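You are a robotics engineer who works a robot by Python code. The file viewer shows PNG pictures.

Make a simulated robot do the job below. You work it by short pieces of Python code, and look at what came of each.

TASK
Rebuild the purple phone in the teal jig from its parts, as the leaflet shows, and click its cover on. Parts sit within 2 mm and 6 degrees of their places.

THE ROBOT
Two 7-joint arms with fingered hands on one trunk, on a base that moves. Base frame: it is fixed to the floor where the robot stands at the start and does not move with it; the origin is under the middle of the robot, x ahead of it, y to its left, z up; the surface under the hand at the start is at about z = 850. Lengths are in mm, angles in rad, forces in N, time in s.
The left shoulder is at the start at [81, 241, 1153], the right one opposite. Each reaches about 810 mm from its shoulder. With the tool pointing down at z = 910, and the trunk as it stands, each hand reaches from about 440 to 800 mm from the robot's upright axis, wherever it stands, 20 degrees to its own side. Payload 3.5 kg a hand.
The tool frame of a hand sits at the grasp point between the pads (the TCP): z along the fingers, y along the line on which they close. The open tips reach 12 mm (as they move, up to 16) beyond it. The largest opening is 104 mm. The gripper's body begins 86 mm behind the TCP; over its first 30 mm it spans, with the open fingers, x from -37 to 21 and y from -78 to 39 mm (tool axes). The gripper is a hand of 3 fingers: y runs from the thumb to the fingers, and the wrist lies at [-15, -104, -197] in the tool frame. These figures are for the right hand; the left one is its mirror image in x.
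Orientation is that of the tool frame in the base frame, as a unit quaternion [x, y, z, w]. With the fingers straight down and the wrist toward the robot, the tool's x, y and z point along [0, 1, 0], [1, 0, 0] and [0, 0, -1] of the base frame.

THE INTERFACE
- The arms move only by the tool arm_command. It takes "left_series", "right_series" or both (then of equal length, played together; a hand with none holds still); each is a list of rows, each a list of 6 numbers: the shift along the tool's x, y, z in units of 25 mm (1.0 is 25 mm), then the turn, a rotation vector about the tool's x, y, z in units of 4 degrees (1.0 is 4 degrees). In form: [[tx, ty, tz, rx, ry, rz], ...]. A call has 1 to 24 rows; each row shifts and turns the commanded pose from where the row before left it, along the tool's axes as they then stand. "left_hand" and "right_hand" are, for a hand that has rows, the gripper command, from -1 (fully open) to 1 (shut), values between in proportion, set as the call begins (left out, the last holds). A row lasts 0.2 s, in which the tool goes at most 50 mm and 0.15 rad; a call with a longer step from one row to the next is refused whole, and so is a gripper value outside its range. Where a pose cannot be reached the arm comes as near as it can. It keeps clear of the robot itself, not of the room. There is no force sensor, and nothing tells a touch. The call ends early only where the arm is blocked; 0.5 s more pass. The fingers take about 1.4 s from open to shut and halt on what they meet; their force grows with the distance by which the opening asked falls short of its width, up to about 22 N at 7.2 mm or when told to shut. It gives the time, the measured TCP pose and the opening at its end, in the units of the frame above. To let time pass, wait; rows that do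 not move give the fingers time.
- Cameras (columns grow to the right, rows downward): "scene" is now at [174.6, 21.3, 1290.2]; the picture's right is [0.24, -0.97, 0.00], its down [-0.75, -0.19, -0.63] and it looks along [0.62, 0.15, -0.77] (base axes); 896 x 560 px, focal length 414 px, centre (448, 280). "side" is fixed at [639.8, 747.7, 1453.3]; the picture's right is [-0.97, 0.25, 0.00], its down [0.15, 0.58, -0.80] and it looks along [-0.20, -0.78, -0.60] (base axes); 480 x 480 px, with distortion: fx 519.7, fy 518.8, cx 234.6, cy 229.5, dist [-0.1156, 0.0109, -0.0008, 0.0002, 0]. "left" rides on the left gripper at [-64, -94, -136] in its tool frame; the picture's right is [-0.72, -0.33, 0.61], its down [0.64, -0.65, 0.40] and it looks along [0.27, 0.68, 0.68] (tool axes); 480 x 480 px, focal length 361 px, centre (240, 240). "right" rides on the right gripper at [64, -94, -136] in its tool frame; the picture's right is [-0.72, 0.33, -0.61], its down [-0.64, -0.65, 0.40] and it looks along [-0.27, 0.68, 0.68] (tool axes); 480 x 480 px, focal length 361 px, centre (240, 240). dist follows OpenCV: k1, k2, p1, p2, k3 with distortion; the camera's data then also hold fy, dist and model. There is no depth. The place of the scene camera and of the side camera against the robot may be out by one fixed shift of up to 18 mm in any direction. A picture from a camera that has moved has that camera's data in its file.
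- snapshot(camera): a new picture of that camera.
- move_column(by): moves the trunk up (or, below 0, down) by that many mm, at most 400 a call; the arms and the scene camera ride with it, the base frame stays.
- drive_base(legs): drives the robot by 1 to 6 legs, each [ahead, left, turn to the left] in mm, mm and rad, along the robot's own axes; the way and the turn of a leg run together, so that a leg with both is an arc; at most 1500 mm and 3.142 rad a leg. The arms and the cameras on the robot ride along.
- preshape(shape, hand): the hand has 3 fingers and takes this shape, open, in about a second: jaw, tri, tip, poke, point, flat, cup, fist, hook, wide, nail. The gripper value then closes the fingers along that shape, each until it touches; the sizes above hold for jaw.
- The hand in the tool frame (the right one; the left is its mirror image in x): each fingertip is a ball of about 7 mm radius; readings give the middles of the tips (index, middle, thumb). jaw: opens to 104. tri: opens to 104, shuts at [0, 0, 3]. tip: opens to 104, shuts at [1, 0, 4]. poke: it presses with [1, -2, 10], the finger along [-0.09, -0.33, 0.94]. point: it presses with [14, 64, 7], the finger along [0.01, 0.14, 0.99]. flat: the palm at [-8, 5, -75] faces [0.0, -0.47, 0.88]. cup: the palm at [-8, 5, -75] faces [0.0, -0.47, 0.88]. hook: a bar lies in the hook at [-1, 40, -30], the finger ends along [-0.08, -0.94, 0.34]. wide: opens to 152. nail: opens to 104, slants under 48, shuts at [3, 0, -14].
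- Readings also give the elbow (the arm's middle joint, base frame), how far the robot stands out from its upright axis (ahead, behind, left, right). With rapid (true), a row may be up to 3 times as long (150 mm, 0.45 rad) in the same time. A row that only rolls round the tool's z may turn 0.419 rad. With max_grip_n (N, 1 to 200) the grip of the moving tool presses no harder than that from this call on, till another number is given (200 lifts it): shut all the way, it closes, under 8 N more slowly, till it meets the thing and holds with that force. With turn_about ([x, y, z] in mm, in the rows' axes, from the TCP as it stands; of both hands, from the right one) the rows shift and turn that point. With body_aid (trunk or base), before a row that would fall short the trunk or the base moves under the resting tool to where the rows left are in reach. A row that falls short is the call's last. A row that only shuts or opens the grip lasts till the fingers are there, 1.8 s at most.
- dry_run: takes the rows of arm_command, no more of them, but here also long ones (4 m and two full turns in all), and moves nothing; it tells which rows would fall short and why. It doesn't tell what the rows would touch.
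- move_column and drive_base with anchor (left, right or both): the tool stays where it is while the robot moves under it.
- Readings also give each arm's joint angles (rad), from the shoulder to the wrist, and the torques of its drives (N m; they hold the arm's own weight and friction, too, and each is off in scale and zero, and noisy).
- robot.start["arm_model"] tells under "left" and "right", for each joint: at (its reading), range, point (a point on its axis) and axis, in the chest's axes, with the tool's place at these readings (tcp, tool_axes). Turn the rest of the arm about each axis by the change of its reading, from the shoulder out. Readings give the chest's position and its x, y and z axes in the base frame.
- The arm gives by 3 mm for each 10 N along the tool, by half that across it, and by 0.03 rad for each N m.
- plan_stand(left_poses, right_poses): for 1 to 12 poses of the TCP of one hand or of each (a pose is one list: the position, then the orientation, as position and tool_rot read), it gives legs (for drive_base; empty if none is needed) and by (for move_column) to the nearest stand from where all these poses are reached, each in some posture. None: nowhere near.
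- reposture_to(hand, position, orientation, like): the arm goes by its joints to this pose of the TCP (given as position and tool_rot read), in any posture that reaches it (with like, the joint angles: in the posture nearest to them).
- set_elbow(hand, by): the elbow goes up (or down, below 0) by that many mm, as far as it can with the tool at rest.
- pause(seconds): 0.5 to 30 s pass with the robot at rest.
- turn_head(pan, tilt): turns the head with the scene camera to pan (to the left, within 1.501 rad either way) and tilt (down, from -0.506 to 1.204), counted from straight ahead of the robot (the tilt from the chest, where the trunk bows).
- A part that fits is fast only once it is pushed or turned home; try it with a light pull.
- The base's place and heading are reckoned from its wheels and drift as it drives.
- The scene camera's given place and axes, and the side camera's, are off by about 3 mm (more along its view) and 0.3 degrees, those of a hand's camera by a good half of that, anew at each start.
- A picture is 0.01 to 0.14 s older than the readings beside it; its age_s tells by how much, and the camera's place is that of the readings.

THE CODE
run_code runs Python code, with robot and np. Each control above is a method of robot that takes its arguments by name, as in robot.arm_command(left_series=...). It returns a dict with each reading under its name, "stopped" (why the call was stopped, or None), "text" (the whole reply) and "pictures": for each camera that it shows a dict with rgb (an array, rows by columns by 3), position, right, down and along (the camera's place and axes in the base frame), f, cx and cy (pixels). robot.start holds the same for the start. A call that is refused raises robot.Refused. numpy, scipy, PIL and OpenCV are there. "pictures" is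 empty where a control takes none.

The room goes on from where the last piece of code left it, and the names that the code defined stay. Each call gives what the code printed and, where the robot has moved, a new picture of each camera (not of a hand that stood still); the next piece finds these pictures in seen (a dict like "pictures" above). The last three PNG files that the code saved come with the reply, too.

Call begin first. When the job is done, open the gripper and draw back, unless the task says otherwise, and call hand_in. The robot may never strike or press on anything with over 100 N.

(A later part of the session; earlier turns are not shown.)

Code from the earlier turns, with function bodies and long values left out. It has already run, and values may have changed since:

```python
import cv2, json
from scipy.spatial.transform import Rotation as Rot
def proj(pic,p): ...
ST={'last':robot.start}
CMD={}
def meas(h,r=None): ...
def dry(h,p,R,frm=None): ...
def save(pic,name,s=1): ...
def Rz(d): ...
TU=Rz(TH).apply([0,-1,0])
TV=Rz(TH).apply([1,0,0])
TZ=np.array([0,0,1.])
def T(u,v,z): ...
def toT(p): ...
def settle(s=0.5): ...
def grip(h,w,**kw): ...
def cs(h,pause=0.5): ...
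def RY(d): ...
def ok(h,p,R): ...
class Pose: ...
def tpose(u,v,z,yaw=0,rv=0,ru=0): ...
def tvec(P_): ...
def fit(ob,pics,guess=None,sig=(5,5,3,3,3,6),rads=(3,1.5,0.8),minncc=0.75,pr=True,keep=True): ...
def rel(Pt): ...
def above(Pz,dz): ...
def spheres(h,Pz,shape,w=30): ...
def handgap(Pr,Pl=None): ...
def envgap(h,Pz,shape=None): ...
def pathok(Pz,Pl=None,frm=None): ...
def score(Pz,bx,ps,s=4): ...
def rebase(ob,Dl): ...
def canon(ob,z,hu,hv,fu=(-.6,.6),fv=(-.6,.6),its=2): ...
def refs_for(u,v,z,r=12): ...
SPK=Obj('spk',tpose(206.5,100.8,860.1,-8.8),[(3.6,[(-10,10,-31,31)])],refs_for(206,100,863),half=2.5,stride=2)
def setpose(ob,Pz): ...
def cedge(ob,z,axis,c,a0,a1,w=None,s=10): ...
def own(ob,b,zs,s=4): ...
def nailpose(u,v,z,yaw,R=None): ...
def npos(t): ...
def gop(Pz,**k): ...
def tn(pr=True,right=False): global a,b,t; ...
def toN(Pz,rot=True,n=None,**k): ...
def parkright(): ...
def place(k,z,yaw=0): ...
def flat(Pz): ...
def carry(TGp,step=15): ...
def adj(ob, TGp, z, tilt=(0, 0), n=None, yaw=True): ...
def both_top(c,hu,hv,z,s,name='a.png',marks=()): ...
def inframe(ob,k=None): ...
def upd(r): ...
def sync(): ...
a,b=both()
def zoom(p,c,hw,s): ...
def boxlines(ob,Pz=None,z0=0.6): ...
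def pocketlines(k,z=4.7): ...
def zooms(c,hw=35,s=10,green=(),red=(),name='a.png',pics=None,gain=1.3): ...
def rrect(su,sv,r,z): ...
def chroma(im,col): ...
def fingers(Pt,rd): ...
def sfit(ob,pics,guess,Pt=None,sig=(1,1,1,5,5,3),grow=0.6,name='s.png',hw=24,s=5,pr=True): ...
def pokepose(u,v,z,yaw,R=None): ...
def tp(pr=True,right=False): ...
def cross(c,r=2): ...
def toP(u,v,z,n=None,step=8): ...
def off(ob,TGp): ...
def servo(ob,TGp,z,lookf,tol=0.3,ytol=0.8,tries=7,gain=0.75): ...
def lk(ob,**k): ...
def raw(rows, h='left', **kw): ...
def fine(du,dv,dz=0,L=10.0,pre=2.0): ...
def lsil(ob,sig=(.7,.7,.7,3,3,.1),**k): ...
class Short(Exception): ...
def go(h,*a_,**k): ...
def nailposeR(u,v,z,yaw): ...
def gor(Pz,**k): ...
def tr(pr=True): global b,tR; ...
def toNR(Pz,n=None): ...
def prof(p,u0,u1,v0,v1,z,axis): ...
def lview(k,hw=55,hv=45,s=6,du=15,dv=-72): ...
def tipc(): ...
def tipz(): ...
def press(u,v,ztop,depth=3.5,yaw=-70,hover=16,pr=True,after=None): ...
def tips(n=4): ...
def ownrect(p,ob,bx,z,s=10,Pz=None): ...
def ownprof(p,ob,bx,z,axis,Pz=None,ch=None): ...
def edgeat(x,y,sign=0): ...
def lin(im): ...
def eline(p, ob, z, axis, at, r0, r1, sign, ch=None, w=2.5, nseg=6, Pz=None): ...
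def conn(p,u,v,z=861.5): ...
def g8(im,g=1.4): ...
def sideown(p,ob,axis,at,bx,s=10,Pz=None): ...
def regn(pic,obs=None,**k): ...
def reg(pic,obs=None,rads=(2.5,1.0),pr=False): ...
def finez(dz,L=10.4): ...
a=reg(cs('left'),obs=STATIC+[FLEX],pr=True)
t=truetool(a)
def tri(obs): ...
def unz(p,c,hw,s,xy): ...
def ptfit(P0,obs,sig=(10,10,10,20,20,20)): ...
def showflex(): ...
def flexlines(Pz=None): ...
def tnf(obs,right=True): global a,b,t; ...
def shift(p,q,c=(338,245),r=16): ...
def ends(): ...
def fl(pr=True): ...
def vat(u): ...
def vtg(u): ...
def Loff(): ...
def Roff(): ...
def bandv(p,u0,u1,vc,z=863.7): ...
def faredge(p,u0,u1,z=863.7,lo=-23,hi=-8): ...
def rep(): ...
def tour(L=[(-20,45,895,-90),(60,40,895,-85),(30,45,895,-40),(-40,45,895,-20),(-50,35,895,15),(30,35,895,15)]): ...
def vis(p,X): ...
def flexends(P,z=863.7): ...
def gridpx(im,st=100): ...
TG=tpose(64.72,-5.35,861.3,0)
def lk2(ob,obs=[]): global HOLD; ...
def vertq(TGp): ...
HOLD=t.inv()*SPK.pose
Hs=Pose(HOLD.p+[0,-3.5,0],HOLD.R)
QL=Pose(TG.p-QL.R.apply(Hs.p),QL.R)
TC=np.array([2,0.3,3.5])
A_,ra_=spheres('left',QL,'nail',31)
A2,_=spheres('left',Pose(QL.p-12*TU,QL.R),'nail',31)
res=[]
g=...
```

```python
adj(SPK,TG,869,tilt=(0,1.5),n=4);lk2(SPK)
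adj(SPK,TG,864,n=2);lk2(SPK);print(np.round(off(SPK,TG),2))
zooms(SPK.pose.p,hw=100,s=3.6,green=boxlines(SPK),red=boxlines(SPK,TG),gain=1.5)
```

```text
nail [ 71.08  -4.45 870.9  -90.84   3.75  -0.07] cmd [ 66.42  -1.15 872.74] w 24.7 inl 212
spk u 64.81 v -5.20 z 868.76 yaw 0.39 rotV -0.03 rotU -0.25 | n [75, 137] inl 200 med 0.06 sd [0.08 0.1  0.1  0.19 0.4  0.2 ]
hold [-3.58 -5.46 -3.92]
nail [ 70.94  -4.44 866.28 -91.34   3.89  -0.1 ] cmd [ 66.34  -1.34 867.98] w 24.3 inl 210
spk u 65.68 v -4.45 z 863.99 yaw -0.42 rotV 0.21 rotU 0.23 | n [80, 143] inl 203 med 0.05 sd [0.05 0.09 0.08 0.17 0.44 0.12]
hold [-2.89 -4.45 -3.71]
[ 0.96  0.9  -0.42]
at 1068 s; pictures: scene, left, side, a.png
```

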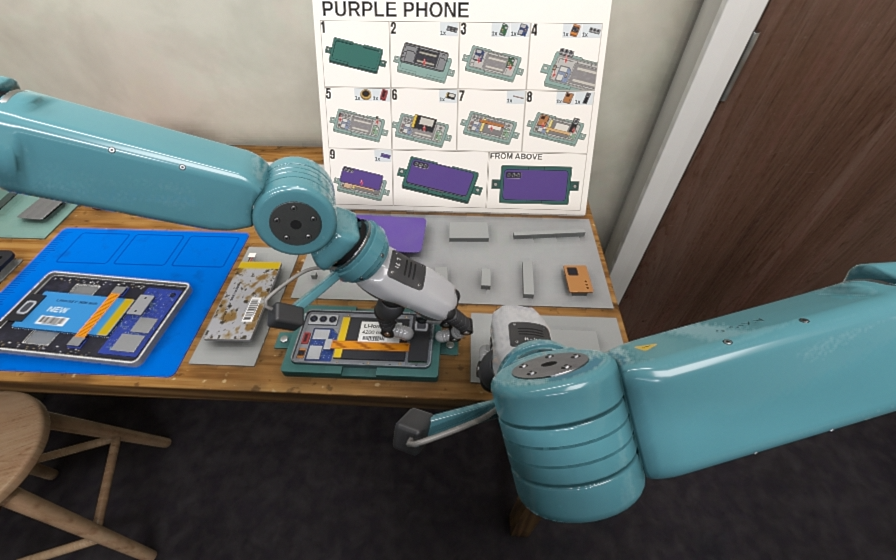

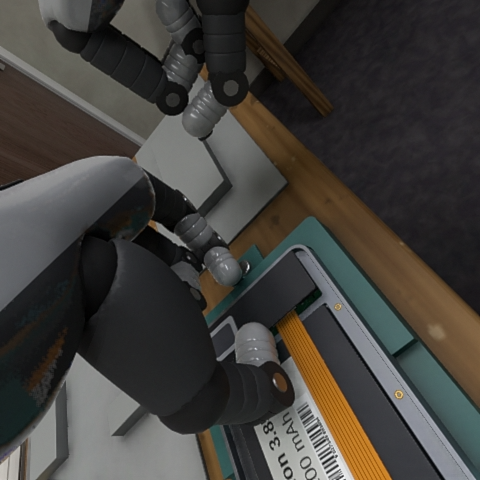

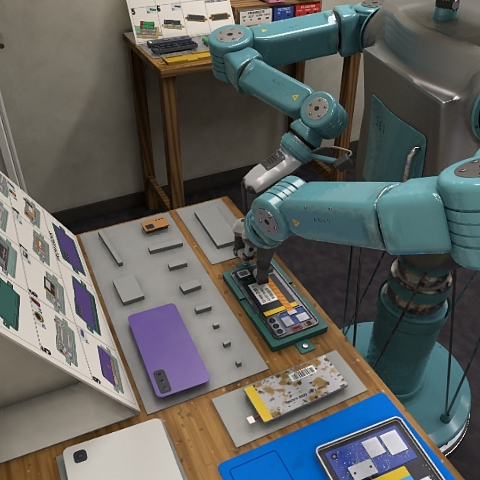

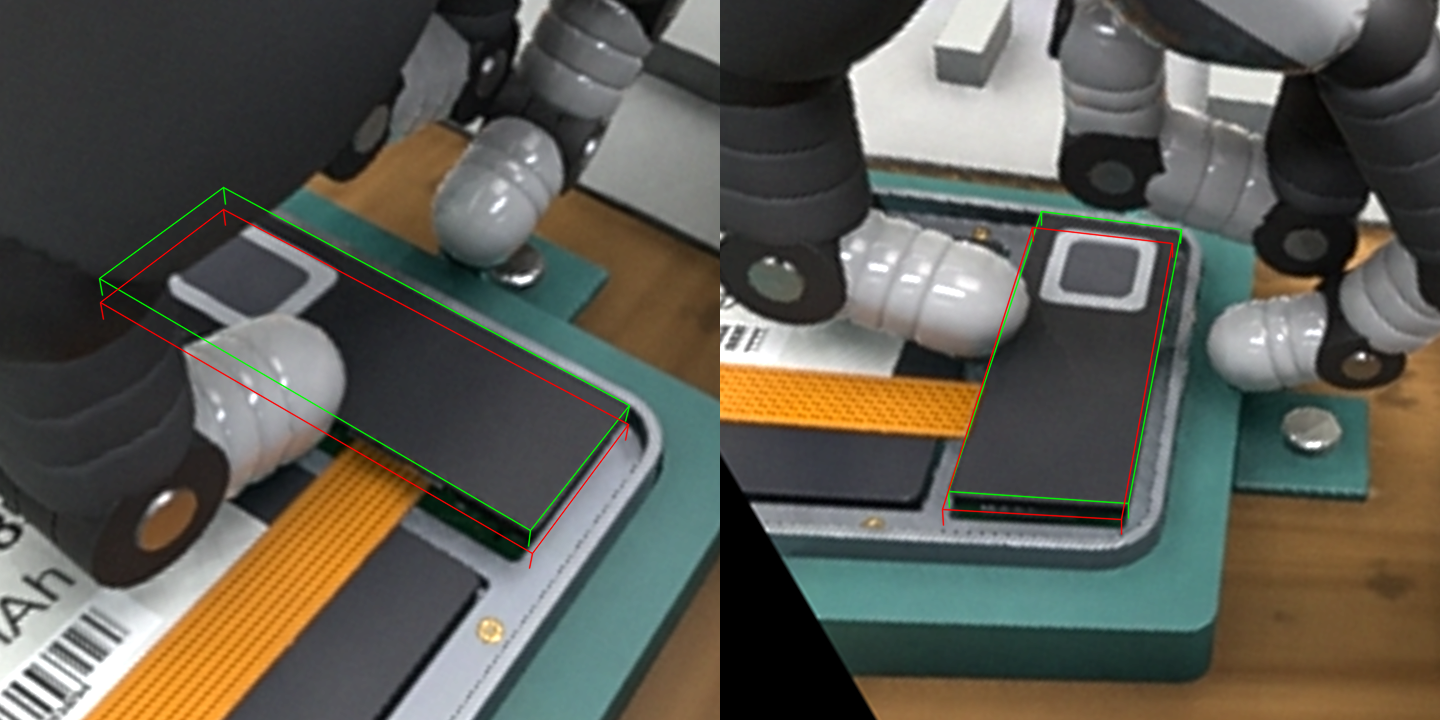

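```python
import inspect
lk2(SPK)
print(tvec(SPK.pose), off(SPK,TG))
save(np.hstack([a['rgb'],b['rgb']]),'b.png',2)
zooms(T(65,-5,864),hw=45,s=8,red=boxlines(SPK) if False else ())
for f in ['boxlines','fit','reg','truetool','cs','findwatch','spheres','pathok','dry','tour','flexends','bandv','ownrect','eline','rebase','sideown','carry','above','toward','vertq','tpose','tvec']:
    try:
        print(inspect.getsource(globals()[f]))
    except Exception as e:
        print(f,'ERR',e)
```

```text
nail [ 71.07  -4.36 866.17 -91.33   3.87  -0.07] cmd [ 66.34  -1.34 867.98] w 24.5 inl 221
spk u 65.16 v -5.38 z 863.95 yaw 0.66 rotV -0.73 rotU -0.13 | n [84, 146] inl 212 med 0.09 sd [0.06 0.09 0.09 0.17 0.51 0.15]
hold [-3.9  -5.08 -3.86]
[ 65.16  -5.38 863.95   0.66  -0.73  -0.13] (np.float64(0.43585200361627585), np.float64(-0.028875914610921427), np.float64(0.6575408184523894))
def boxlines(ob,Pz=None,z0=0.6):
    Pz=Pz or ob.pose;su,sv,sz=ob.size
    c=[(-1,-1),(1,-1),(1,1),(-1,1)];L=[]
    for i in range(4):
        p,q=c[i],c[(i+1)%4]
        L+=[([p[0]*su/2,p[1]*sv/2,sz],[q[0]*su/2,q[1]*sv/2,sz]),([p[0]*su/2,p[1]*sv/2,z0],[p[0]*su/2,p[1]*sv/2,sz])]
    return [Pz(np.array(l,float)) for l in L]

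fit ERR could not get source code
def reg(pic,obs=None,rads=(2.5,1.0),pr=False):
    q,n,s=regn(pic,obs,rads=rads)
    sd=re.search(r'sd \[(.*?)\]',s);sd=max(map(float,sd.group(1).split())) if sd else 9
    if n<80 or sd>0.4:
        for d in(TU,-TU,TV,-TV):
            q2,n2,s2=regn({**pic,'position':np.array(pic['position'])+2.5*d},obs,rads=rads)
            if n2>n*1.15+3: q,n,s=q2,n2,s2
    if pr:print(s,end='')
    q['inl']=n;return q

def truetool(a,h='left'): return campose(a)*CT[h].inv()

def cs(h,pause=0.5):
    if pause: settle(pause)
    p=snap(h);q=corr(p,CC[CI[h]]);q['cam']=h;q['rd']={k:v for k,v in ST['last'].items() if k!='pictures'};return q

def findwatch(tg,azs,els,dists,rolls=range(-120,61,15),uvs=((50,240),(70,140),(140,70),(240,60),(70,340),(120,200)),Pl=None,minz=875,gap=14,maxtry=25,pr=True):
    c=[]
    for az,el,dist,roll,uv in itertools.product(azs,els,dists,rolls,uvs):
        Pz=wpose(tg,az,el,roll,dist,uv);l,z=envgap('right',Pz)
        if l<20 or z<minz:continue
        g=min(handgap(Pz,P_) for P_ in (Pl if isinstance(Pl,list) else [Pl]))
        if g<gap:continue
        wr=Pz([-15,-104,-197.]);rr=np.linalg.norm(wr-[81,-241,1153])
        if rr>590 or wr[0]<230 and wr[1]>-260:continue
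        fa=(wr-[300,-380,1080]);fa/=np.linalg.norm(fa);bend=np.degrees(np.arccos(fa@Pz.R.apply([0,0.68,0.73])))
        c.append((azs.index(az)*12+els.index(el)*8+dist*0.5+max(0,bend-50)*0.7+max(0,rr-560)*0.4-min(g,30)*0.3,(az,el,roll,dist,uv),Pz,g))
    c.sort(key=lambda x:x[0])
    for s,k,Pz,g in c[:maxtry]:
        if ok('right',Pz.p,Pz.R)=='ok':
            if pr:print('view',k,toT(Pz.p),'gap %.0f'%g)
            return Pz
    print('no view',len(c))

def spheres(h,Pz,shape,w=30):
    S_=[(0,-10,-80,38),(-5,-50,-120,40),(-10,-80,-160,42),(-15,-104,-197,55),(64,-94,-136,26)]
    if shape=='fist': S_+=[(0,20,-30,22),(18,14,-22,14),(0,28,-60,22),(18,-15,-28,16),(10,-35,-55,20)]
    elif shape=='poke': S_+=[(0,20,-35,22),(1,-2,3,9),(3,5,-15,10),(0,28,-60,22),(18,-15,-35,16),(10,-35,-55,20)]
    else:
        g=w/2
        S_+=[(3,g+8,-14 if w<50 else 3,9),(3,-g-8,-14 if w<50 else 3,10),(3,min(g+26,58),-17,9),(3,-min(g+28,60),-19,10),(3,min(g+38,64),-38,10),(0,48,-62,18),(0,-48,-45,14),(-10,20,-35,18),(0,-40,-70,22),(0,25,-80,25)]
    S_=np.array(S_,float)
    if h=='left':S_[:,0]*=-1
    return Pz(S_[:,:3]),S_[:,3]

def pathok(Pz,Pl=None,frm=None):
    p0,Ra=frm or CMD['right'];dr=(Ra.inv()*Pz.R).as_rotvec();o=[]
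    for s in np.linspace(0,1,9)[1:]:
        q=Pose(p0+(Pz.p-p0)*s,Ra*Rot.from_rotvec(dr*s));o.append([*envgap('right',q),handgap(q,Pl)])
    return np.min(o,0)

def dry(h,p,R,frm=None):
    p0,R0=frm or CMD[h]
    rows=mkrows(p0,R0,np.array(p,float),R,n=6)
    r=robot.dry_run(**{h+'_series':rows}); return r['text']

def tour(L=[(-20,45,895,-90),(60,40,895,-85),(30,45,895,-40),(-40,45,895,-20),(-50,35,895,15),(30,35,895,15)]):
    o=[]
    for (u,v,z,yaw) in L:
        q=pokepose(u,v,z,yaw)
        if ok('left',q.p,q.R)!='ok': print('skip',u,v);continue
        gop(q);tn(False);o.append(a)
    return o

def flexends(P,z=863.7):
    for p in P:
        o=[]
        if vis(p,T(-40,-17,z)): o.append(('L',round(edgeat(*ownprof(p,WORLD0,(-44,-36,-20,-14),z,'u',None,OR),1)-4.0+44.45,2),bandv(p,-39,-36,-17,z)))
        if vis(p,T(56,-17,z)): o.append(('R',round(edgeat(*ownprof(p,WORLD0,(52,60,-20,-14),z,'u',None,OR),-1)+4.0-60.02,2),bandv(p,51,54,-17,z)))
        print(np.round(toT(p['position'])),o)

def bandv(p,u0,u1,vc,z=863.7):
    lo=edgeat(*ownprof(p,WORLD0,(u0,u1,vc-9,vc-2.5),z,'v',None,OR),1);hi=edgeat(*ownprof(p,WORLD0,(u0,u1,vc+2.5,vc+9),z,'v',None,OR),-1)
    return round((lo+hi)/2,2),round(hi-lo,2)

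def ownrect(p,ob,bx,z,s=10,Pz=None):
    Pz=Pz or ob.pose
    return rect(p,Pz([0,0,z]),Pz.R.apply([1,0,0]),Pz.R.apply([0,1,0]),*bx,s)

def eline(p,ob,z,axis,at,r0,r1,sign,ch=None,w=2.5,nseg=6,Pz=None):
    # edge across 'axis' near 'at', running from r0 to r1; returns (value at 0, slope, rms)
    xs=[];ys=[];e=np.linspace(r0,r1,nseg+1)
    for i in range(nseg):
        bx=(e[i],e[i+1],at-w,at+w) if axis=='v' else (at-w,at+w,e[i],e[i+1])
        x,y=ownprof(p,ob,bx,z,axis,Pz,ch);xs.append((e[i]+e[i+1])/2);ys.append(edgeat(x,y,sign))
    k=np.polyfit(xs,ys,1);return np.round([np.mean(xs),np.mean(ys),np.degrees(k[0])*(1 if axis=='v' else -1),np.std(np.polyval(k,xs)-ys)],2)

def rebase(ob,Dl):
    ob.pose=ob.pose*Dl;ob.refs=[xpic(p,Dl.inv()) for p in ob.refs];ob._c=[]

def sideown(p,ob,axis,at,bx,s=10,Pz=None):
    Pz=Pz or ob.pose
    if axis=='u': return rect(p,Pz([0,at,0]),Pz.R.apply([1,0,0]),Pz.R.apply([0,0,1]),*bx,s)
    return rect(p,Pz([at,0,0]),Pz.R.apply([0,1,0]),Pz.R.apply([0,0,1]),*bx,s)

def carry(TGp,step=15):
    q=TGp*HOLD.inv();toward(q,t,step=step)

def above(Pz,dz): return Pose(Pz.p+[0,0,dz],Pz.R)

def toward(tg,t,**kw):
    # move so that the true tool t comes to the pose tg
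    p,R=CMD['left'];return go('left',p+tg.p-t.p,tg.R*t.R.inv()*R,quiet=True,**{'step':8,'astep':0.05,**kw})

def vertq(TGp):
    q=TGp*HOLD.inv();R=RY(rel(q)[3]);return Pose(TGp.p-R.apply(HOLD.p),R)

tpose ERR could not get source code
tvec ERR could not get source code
at 1068 s; pictures: scene, side, b.png, a.png
```

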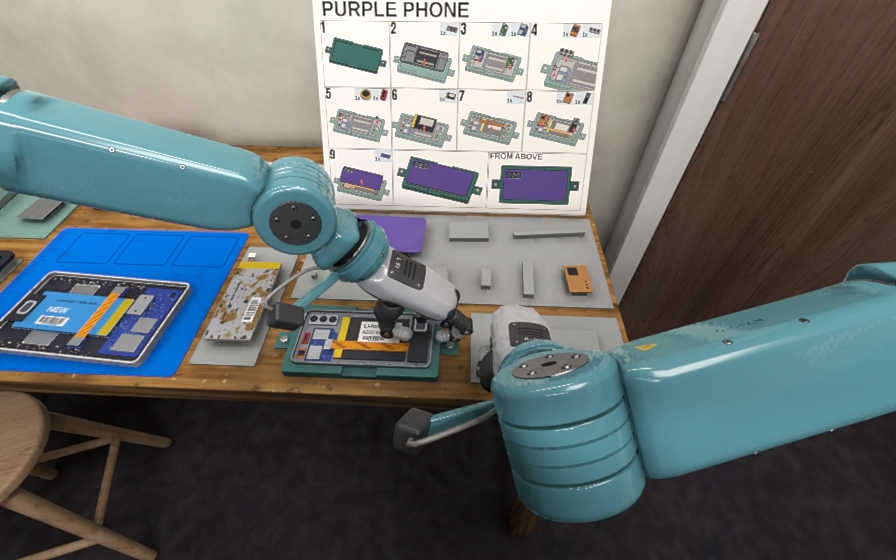

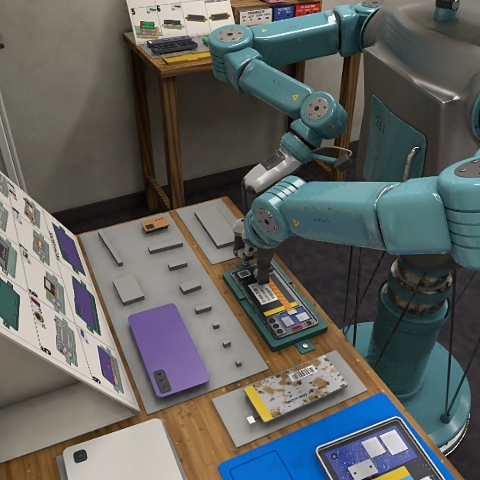

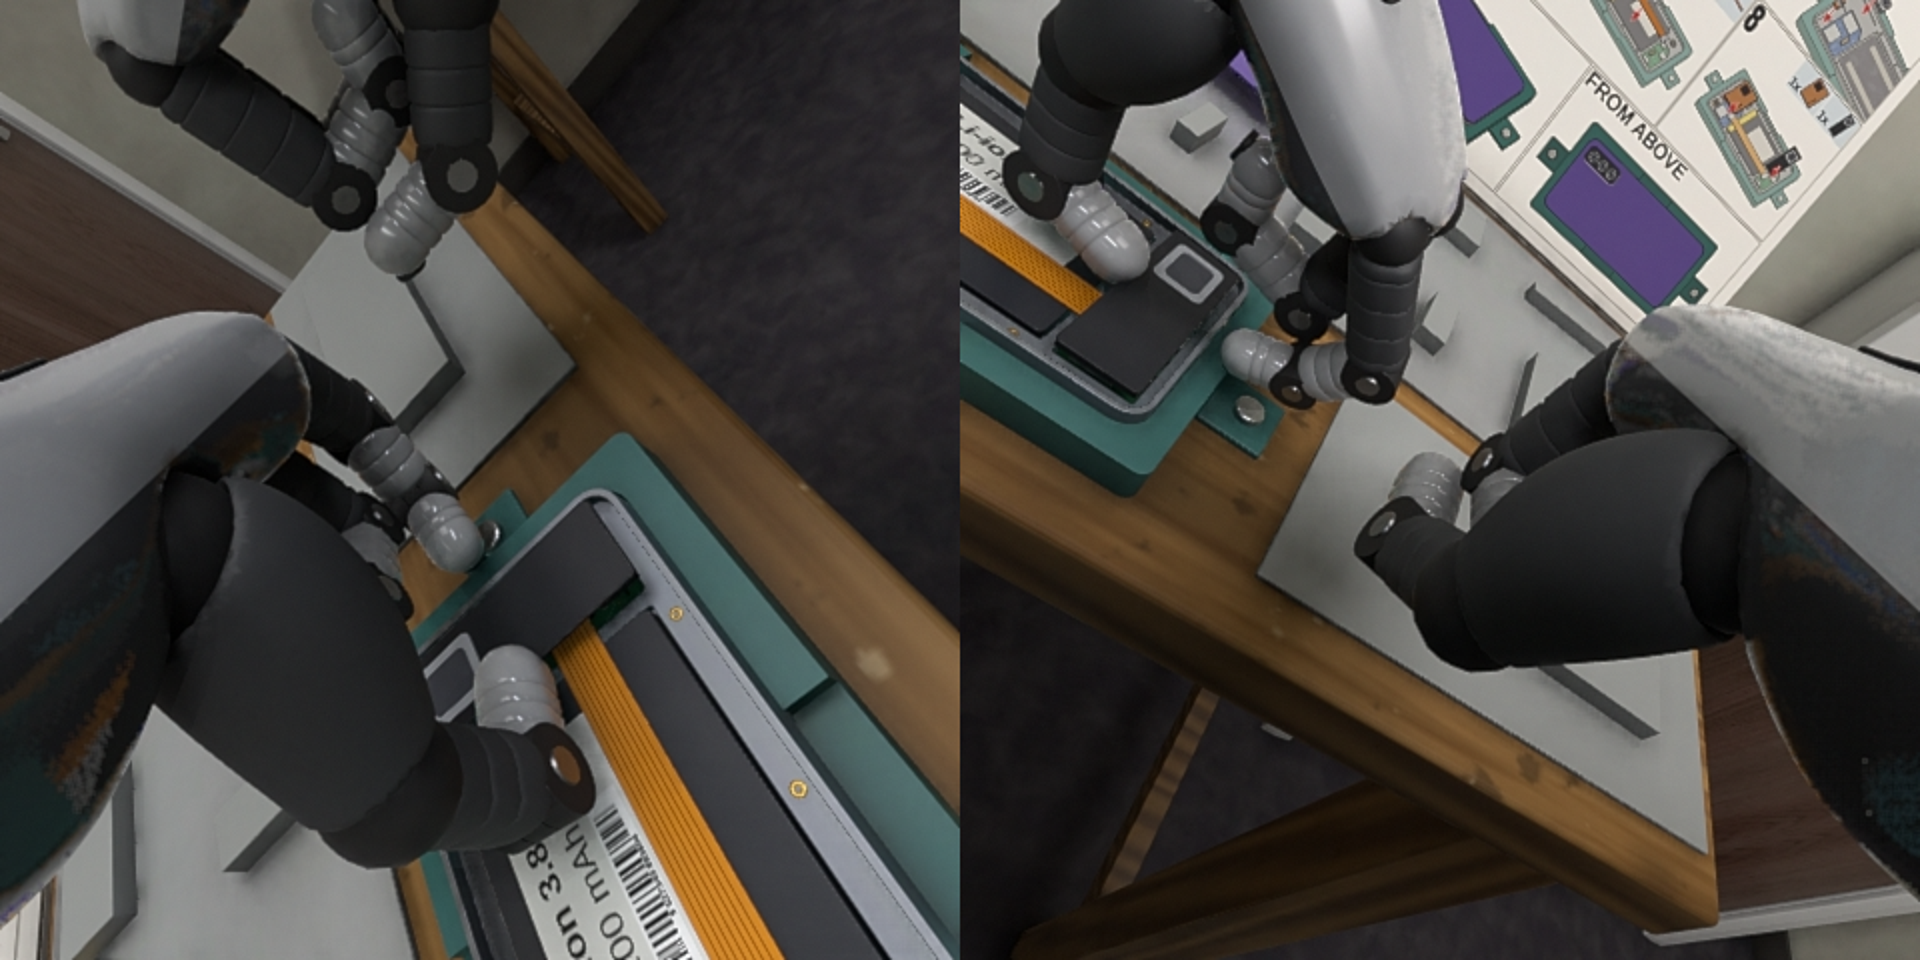

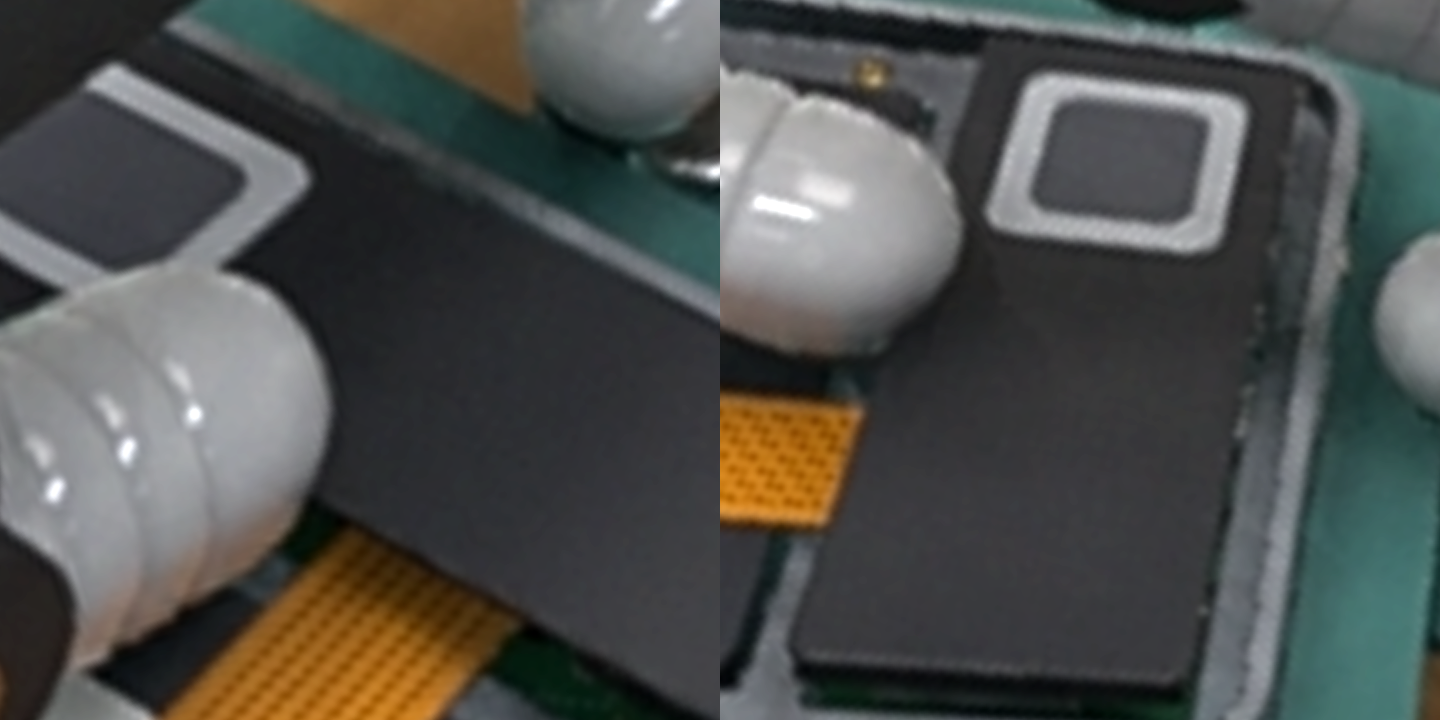

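```python
print(SPK.size, [ (k if not isinstance(k,tuple) else k) for k in res][:8])
raw([[0,0,2.08,0,0,0]])
lk2(SPK)
print(tvec(SPK.pose), off(SPK,TG))
zooms(T(65,-5,864),hw=45,s=8,green=boxlines(SPK,TG),red=boxlines(SPK))
```

```text
(22.6, 65.4, 3.7) [(np.float64(7.0), -21, 90, -15, 50, 872, u 65.42 v -27.63 z 875.79 yaw -82.37 rotV 47.73 rotU -162.86), (np.float64(4.8), -18, 90, -15, 50, 872, u 65.42 v -24.63 z 875.79 yaw -82.37 rotV 47.73 rotU -162.86), (np.float64(3.7), -21, -45, 30, 50, 876, u 68.18 v -29.68 z 872.71 yaw 142.63 rotV -47.73 rotU 162.86), (np.float64(2.7), -15, 90, -15, 50, 872, u 65.42 v -21.63 z 875.79 yaw -82.37 rotV 47.73 rotU -162.86), (np.float64(2.7), -21, 75, -30, 50, 872, u 65.11 v -27.44 z 875.79 yaw -97.37 rotV 47.73 rotU -162.86), (np.float64(1.9), -18, -45, 30, 50, 876, u 68.18 v -26.68 z 872.71 yaw 142.63 rotV -47.73 rotU 162.86), (np.float64(1.3), -21, -45, 15, 50, 876, u 67.72 v -29.92 z 872.81 yaw 146.93 rotV -41.56 rotU 149.21), (np.float64(0.8), -18, 75, -30, 50, 872, u 65.11 v -24.44 z 875.79 yaw -97.37 rotV 47.73 rotU -162.86)]
nail [ 70.08  -4.42 864.07 -91.34   3.86   0.  ] cmd [ 66.34  -1.21 865.91] w 24.0 inl 221
spk u 64.32 v -4.58 z 861.77 yaw -0.05 rotV -0.11 rotU 0.60 | n [58, 138] inl 178 med 0.08 sd [0.11 0.1  0.11 0.2  0.58 0.33]
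hold [-3.04 -4.96 -3.73]
[ 64.32  -4.58 861.77  -0.05  -0.11   0.6 ] (np.float64(-0.40212439041924597), np.float64(0.7730551255617684), np.float64(-0.0539876724867554))
at 1070 s; pictures: scene, side, a.png
```

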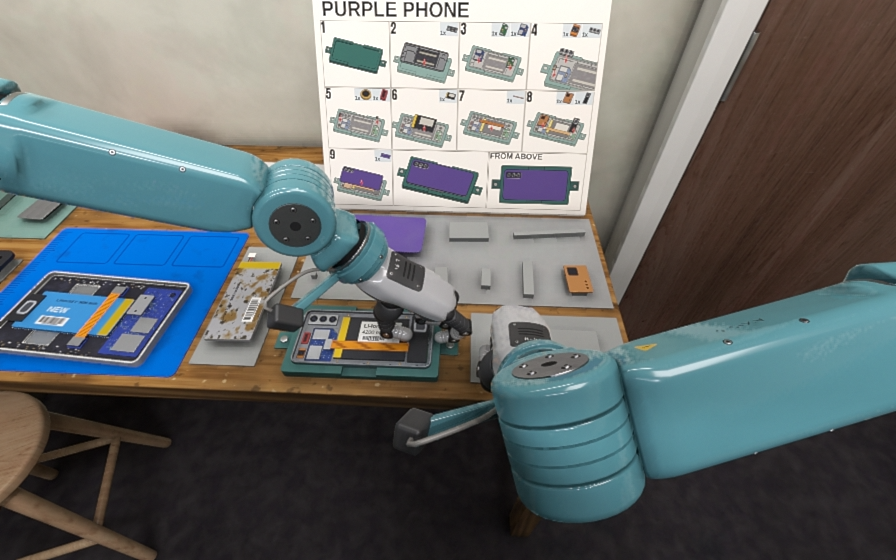

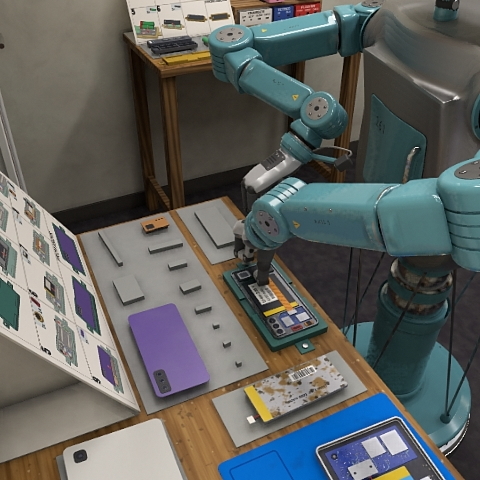

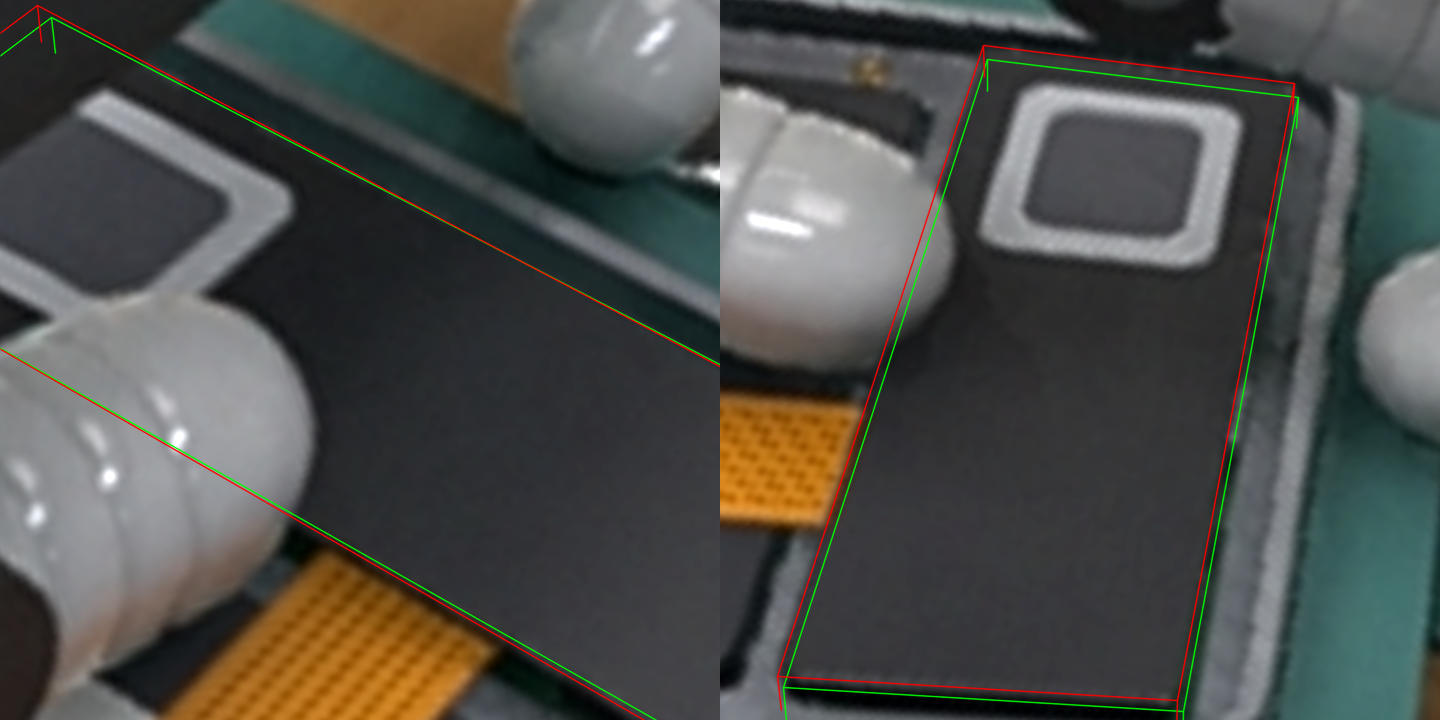

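```python
Pz=tpose(64.72,-5.35,861.8,0)
ims=[]
for p in (a,b):
    im=ownrect(p,SPK,(-20,20,-42,42),3.7,s=10,Pz=Pz)
    im=np.ascontiguousarray((np.asarray(im)*2.0).clip(0,255).astype(np.uint8))
    cv2.rectangle(im,(int(200-113),int(420-327)),(int(200+113),int(420+327)),(0,255,0),1)
    ims.append(im)
save(np.hstack(ims),'a.png')
for p in (a,b):
    print(eline(p,SPK,3.7,'v',-32.7,-8,8,1,Pz=Pz,nseg=4), eline(p,SPK,3.7,'u',11.3,-28,-5,1,Pz=Pz,nseg=4), eline(p,SPK,3.7,'u',-11.3,-16,-8,-1,Pz=Pz,nseg=3))
```

```text
[  0.   -32.11   0.42   0.01] [-16.5   13.57  -0.01   0.01] [-12.   -12.56  -0.75   0.01]
[  0.   -32.73   0.16   0.01] [-16.5   11.99  -0.3    0.07] [-12.   -11.81   0.43   0.03]
at 1070 s; pictures: a.png
```

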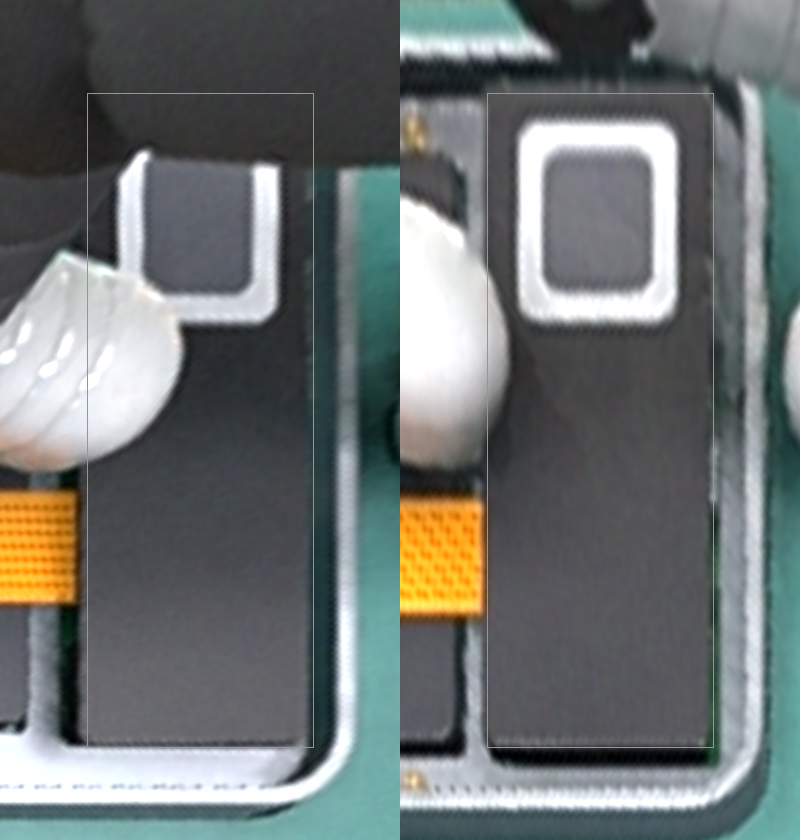

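```python
print(CMD['left'][1].apply([0,1,0])@TU)
raw([[0,1.04,0,0,0,0]])
lk2(SPK);print(off(SPK,TG))
TC=np.array([2,0.3,3.5])
RP=Rot.from_rotvec(np.radians(50)*Rz(-15).apply(TU))*RY(90)
def rpose(u,v,z,R=RP): return Pose(T(u,v,z)-R.apply(TC),R)
q=rpose(66,-26,872)
print('axes',[np.round([RP.apply(e)@x for x in(TU,TV,TZ)],2) for e in np.eye(3)])
print('cam',toT(q([64,-94,-136.])),'wrist',toT(q([-15,-104,-197.])))
print('now',rel(Pose(*CMD['right'])))
print('rot diff',np.degrees((CMD['right'][1].inv()*RP).magnitude()))
for qq in (rpose(66,-26,872),rpose(66,-40,885),rpose(75,-70,900),rpose(100,-90,900)):
    print(ok('right',qq.p,qq.R),pathok(qq),handgap(qq),envgap('right',qq,'poke'))
```

```text
0.9992785751708065
nail [ 71.58  -4.38 863.17 -91.35   3.84  -0.02] cmd [ 67.38  -1.25 865.91] w 24.7 inl 219
spk u 65.30 v -4.82 z 861.46 yaw 0.01 rotV -0.06 rotU 0.52 | n [60, 142] inl 190 med 0.07 sd [0.07 0.1  0.11 0.18 0.55 0.18]
hold [-3.31 -5.47 -4.33]
(np.float64(0.5764883749729677), np.float64(0.5269821735927849), np.float64(0.011017819414519181))
axes [array([ 0.09, -0.67, -0.74]), array([-0.98,  0.09, -0.2 ]), array([ 0.2 ,  0.74, -0.64])]
cam [ 135.92 -178.98  934.49] wrist [ 126.53 -172.34 1034.14]
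now [160.54 -64.89 886.95  -4.97   1.8    6.34]
rot diff 103.68557466835864
ok [256.13 859.84  -8.32] 8.232851906491348 (np.float64(241.46643999217892), np.float64(864.5173497664676))
ok [270.12 872.84  -1.78] 10.733640686775288 (np.float64(260.0904399921789), np.float64(877.5173497664676))
ok [274.3  887.84  12.6 ] 31.426541509608526 (np.float64(293.57043999217893), np.float64(892.5173497664676))
row 4: the arm would meet the robot's body; short by 13.0 mm and 0.349 rad; the last pose is in reach with the trunk moved by 50.0 mm; with body_aid  [276.47 887.84  19.25] 52.042737153134425 (np.float64(310.8904399921789), np.float64(892.5173497664676))
at 1071 s; pictures: scene, side
```

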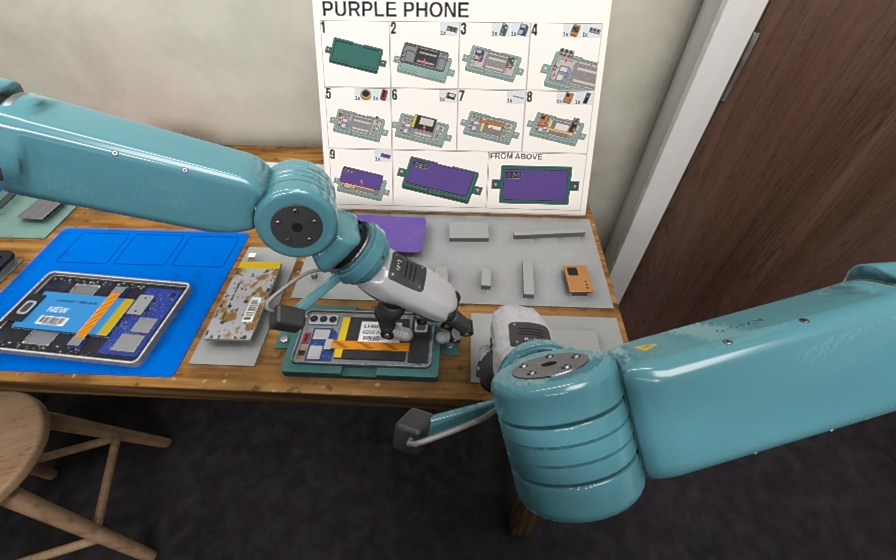

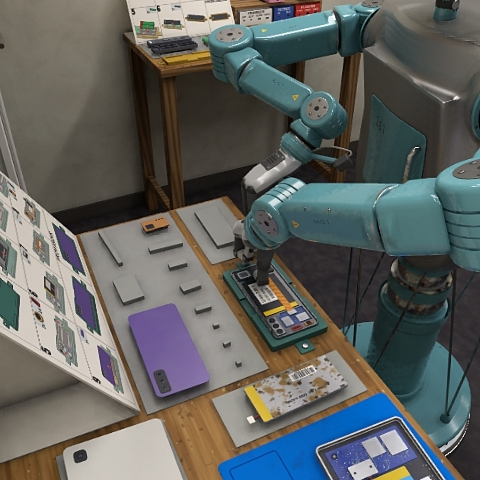

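```python
r=upd(robot.preshape(shape='poke',hand='right'));print(r['text'][:200])
for (u,v,z) in [(75,-70,900),(90,-70,900),(105,-70,900),(120,-65,900),(105,-60,895),(90,-60,890),(130,-60,900)]:
    qq=rpose(u,v,z)
    print((u,v,z),ok('right',qq.p,qq.R)[:60],np.round(pathok(qq)),round(handgap(qq)), np.round(pathok(rpose(66,-50,885),frm=(qq.p,qq.R))))
```

```text
clock: 1072.2
left_position: [449.0, 114.8, 857.8]
left_tool_rot: [0.996, 0.081, 0.033, -0.001]
left_grip_width: 23.9
left_shape: nail
left_fingertips: [[-1.3, 19.8, -13.0], [8.1, -3.0, -57.6], [-2.3,
(75, -70, 900) ok [277. 877.  13.] 33 [269. 878.  21.]
(90, -70, 900) ok [277. 877.  14.] 34 [269. 878.  21.]
(105, -70, 900) ok [277. 877.  16.] 36 [269. 878.  21.]
(120, -65, 900) ok [277. 877.  17.] 36 [269. 878.  21.]
(105, -60, 895) ok [276. 876.  12.] 28 [269. 878.  21.]
(90, -60, 890) ok [276. 875.  10.] 27 [269. 878.  21.]
(130, -60, 900) ok [276. 877.  16.] 35 [269. 878.  20.]
at 1072 s; pictures: scene, right, side
```

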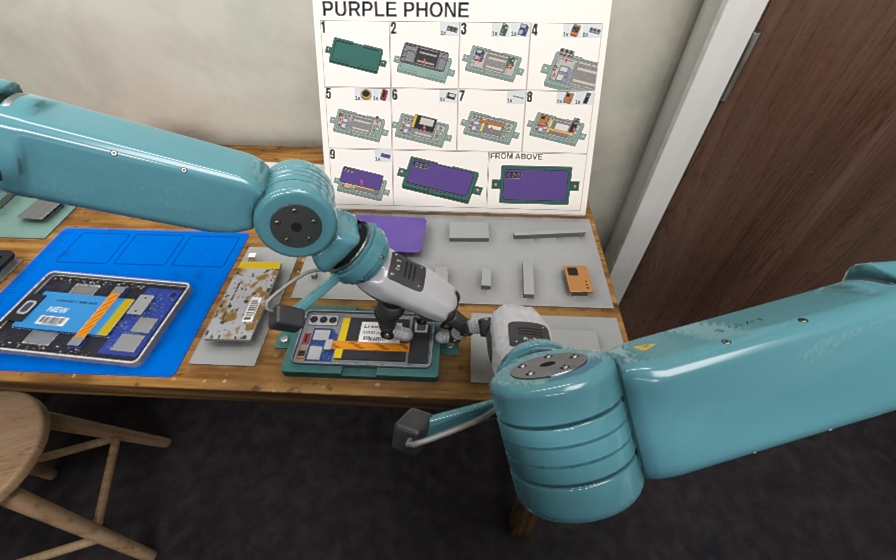

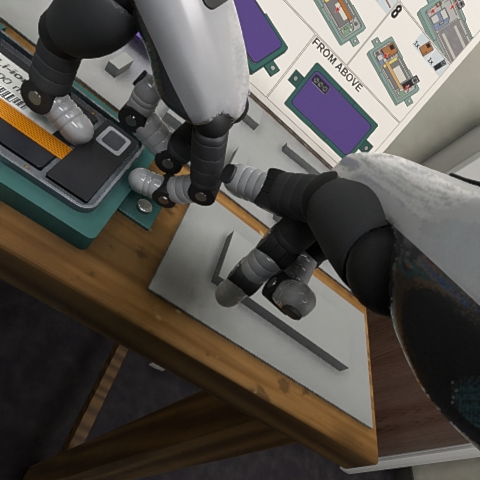

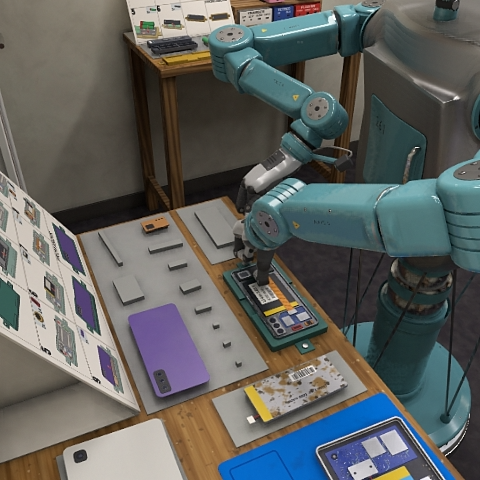

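```python
print(ST['last']['right_fingertips'],ST['last']['right_grip_width'])
qm=Pose(CMD['right'][0]+[0,0,12]+10*TU-8*TV,CMD['right'][1])
print(ok('right',qm.p,qm.R))
qq=rpose(125,-68,902)
print(dry('right',qq.p,qq.R,frm=None)[:200],np.round(pathok(qq,frm=(qm.p,qm.R))))
# overlay spheres of the right hand on its own camera
b=cs('right',0)
im=np.ascontiguousarray(b['rgb']).copy()
A,ra=spheres('right',Pose(*meas('right')),'poke')
for c,r_ in zip(A,ra):
    d=(c-b['position'])@b['along']
    if d>20:
        x=proj(b,c[None])[0];cv2.circle(im,tuple(np.round(x).astype(int)),int(r_*361/d),(0,255,0),1)
save(im,'a.png',2)
```

```text
[[0.0, 9.9, 6.0], [-9.6, -3.5, -41.0], [36.3, 40.1, -30.6]] 0.0
ok
every row is in reach
right fingertips at the last pose, as now bent (base frame): [[395.0, 61.0, 900.0], [366.0, 53.0, 940.0], [341.0, 85.0, 891.0]] [289. 887.  27.]
Traceback (most recent call last):
  File "code209", line 13, in <module>
    x=proj(b,c[None])[0];cv2.circle(im,tuple(np.round(x).astype(int)),int(r_*361/d),(0,255,0),1)
                                       ~~~~~^^^^^^^^^^^^^^^^^^^^^^^^^
TypeError: 'numpy.int64' object is not iterable
at 1072 s; pictures: scene, side
```

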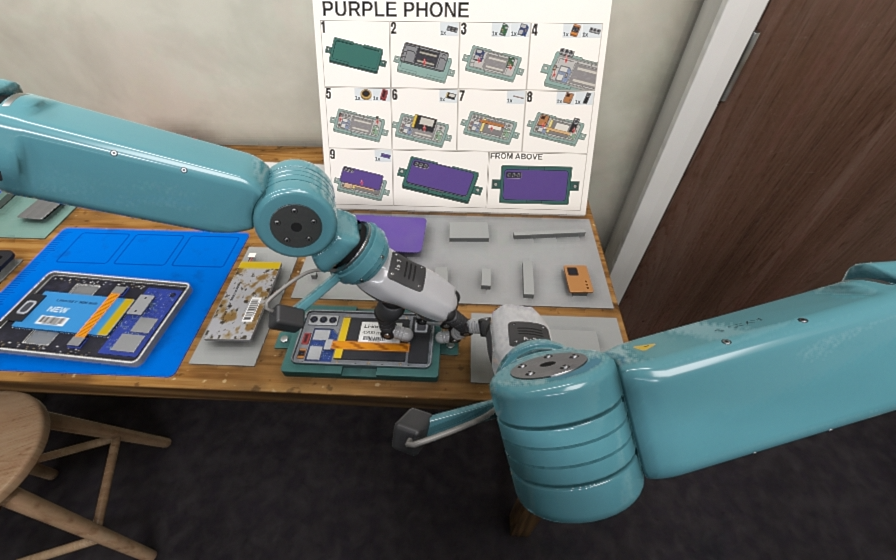

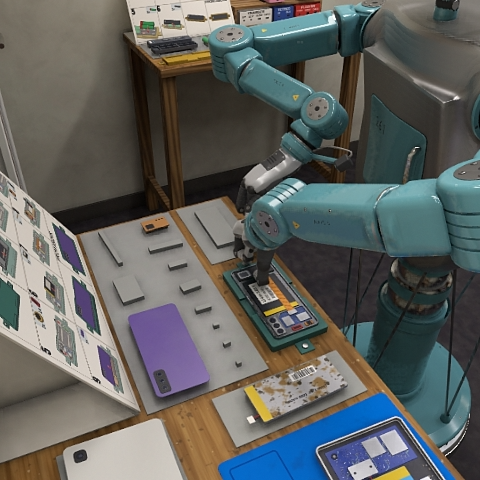

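```python
gor(qm);settle(1)
print(ST['last']['right_fingertips'],ST['last']['right_grip_width'])
b=cs('right',0);save(b,'a.png',2)
```

```text
[[0.3, 11.4, 6.5], [-9.0, -3.0, -47.9], [35.4, 40.6, -31.1]] 0.0
at 1074 s; pictures: scene, right, side, a.png
```

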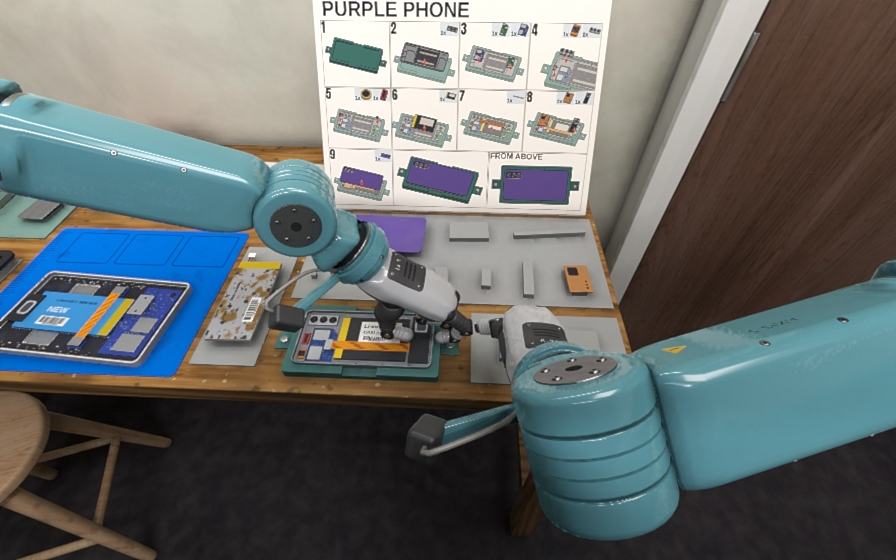

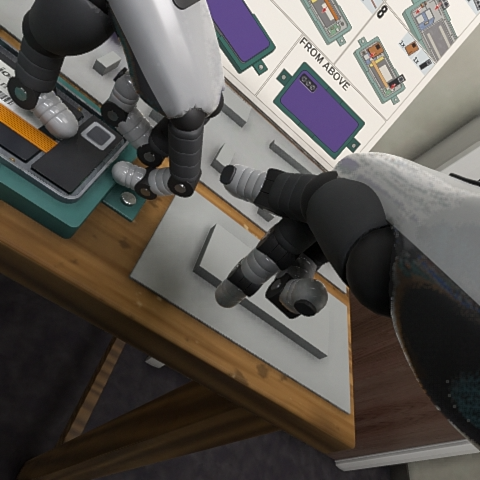

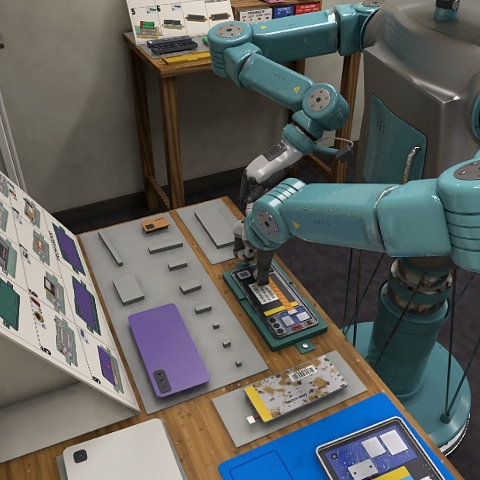

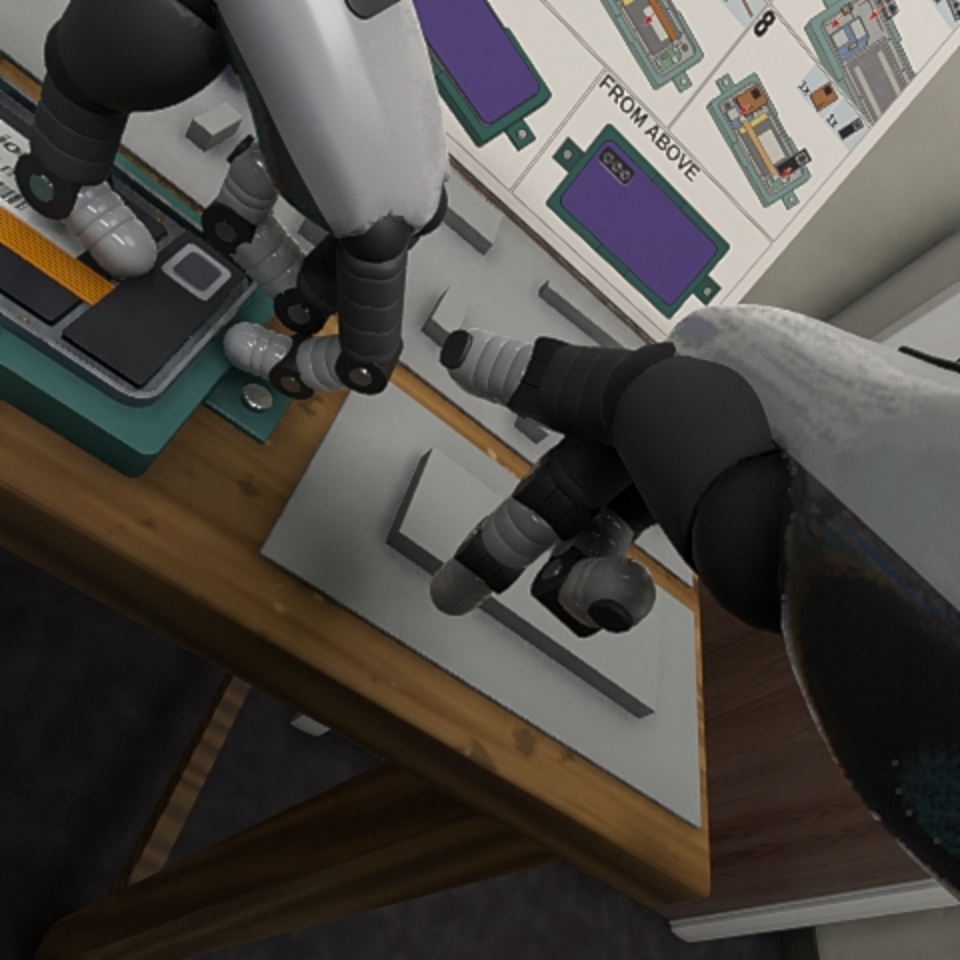

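```python
q=Pose(CMD['right'][0]+25*TU+[0,0,15],CMD['right'][1]);print(ok('right',q.p,q.R));gor(q)
r=upd(robot.preshape(shape='jaw',hand='right'));settle(0.6);print(ST['last']['right_fingertips'],ST['last']['right_grip_width'])
r=upd(robot.preshape(shape='poke',hand='right'));settle(0.6);print(ST['last']['right_fingertips'],ST['last']['right_grip_width'])
```

```text
ok
[[5.6, 57.8, 2.4], [-11.1, 57.6, 4.3], [36.4, 42.2, -32.7]] 43.1
[[1.6, 2.0, 2.5], [-8.9, -4.4, -46.9], [6.7, -2.6, -40.4]] 0.0
at 1079 s; pictures: scene, right, side
```

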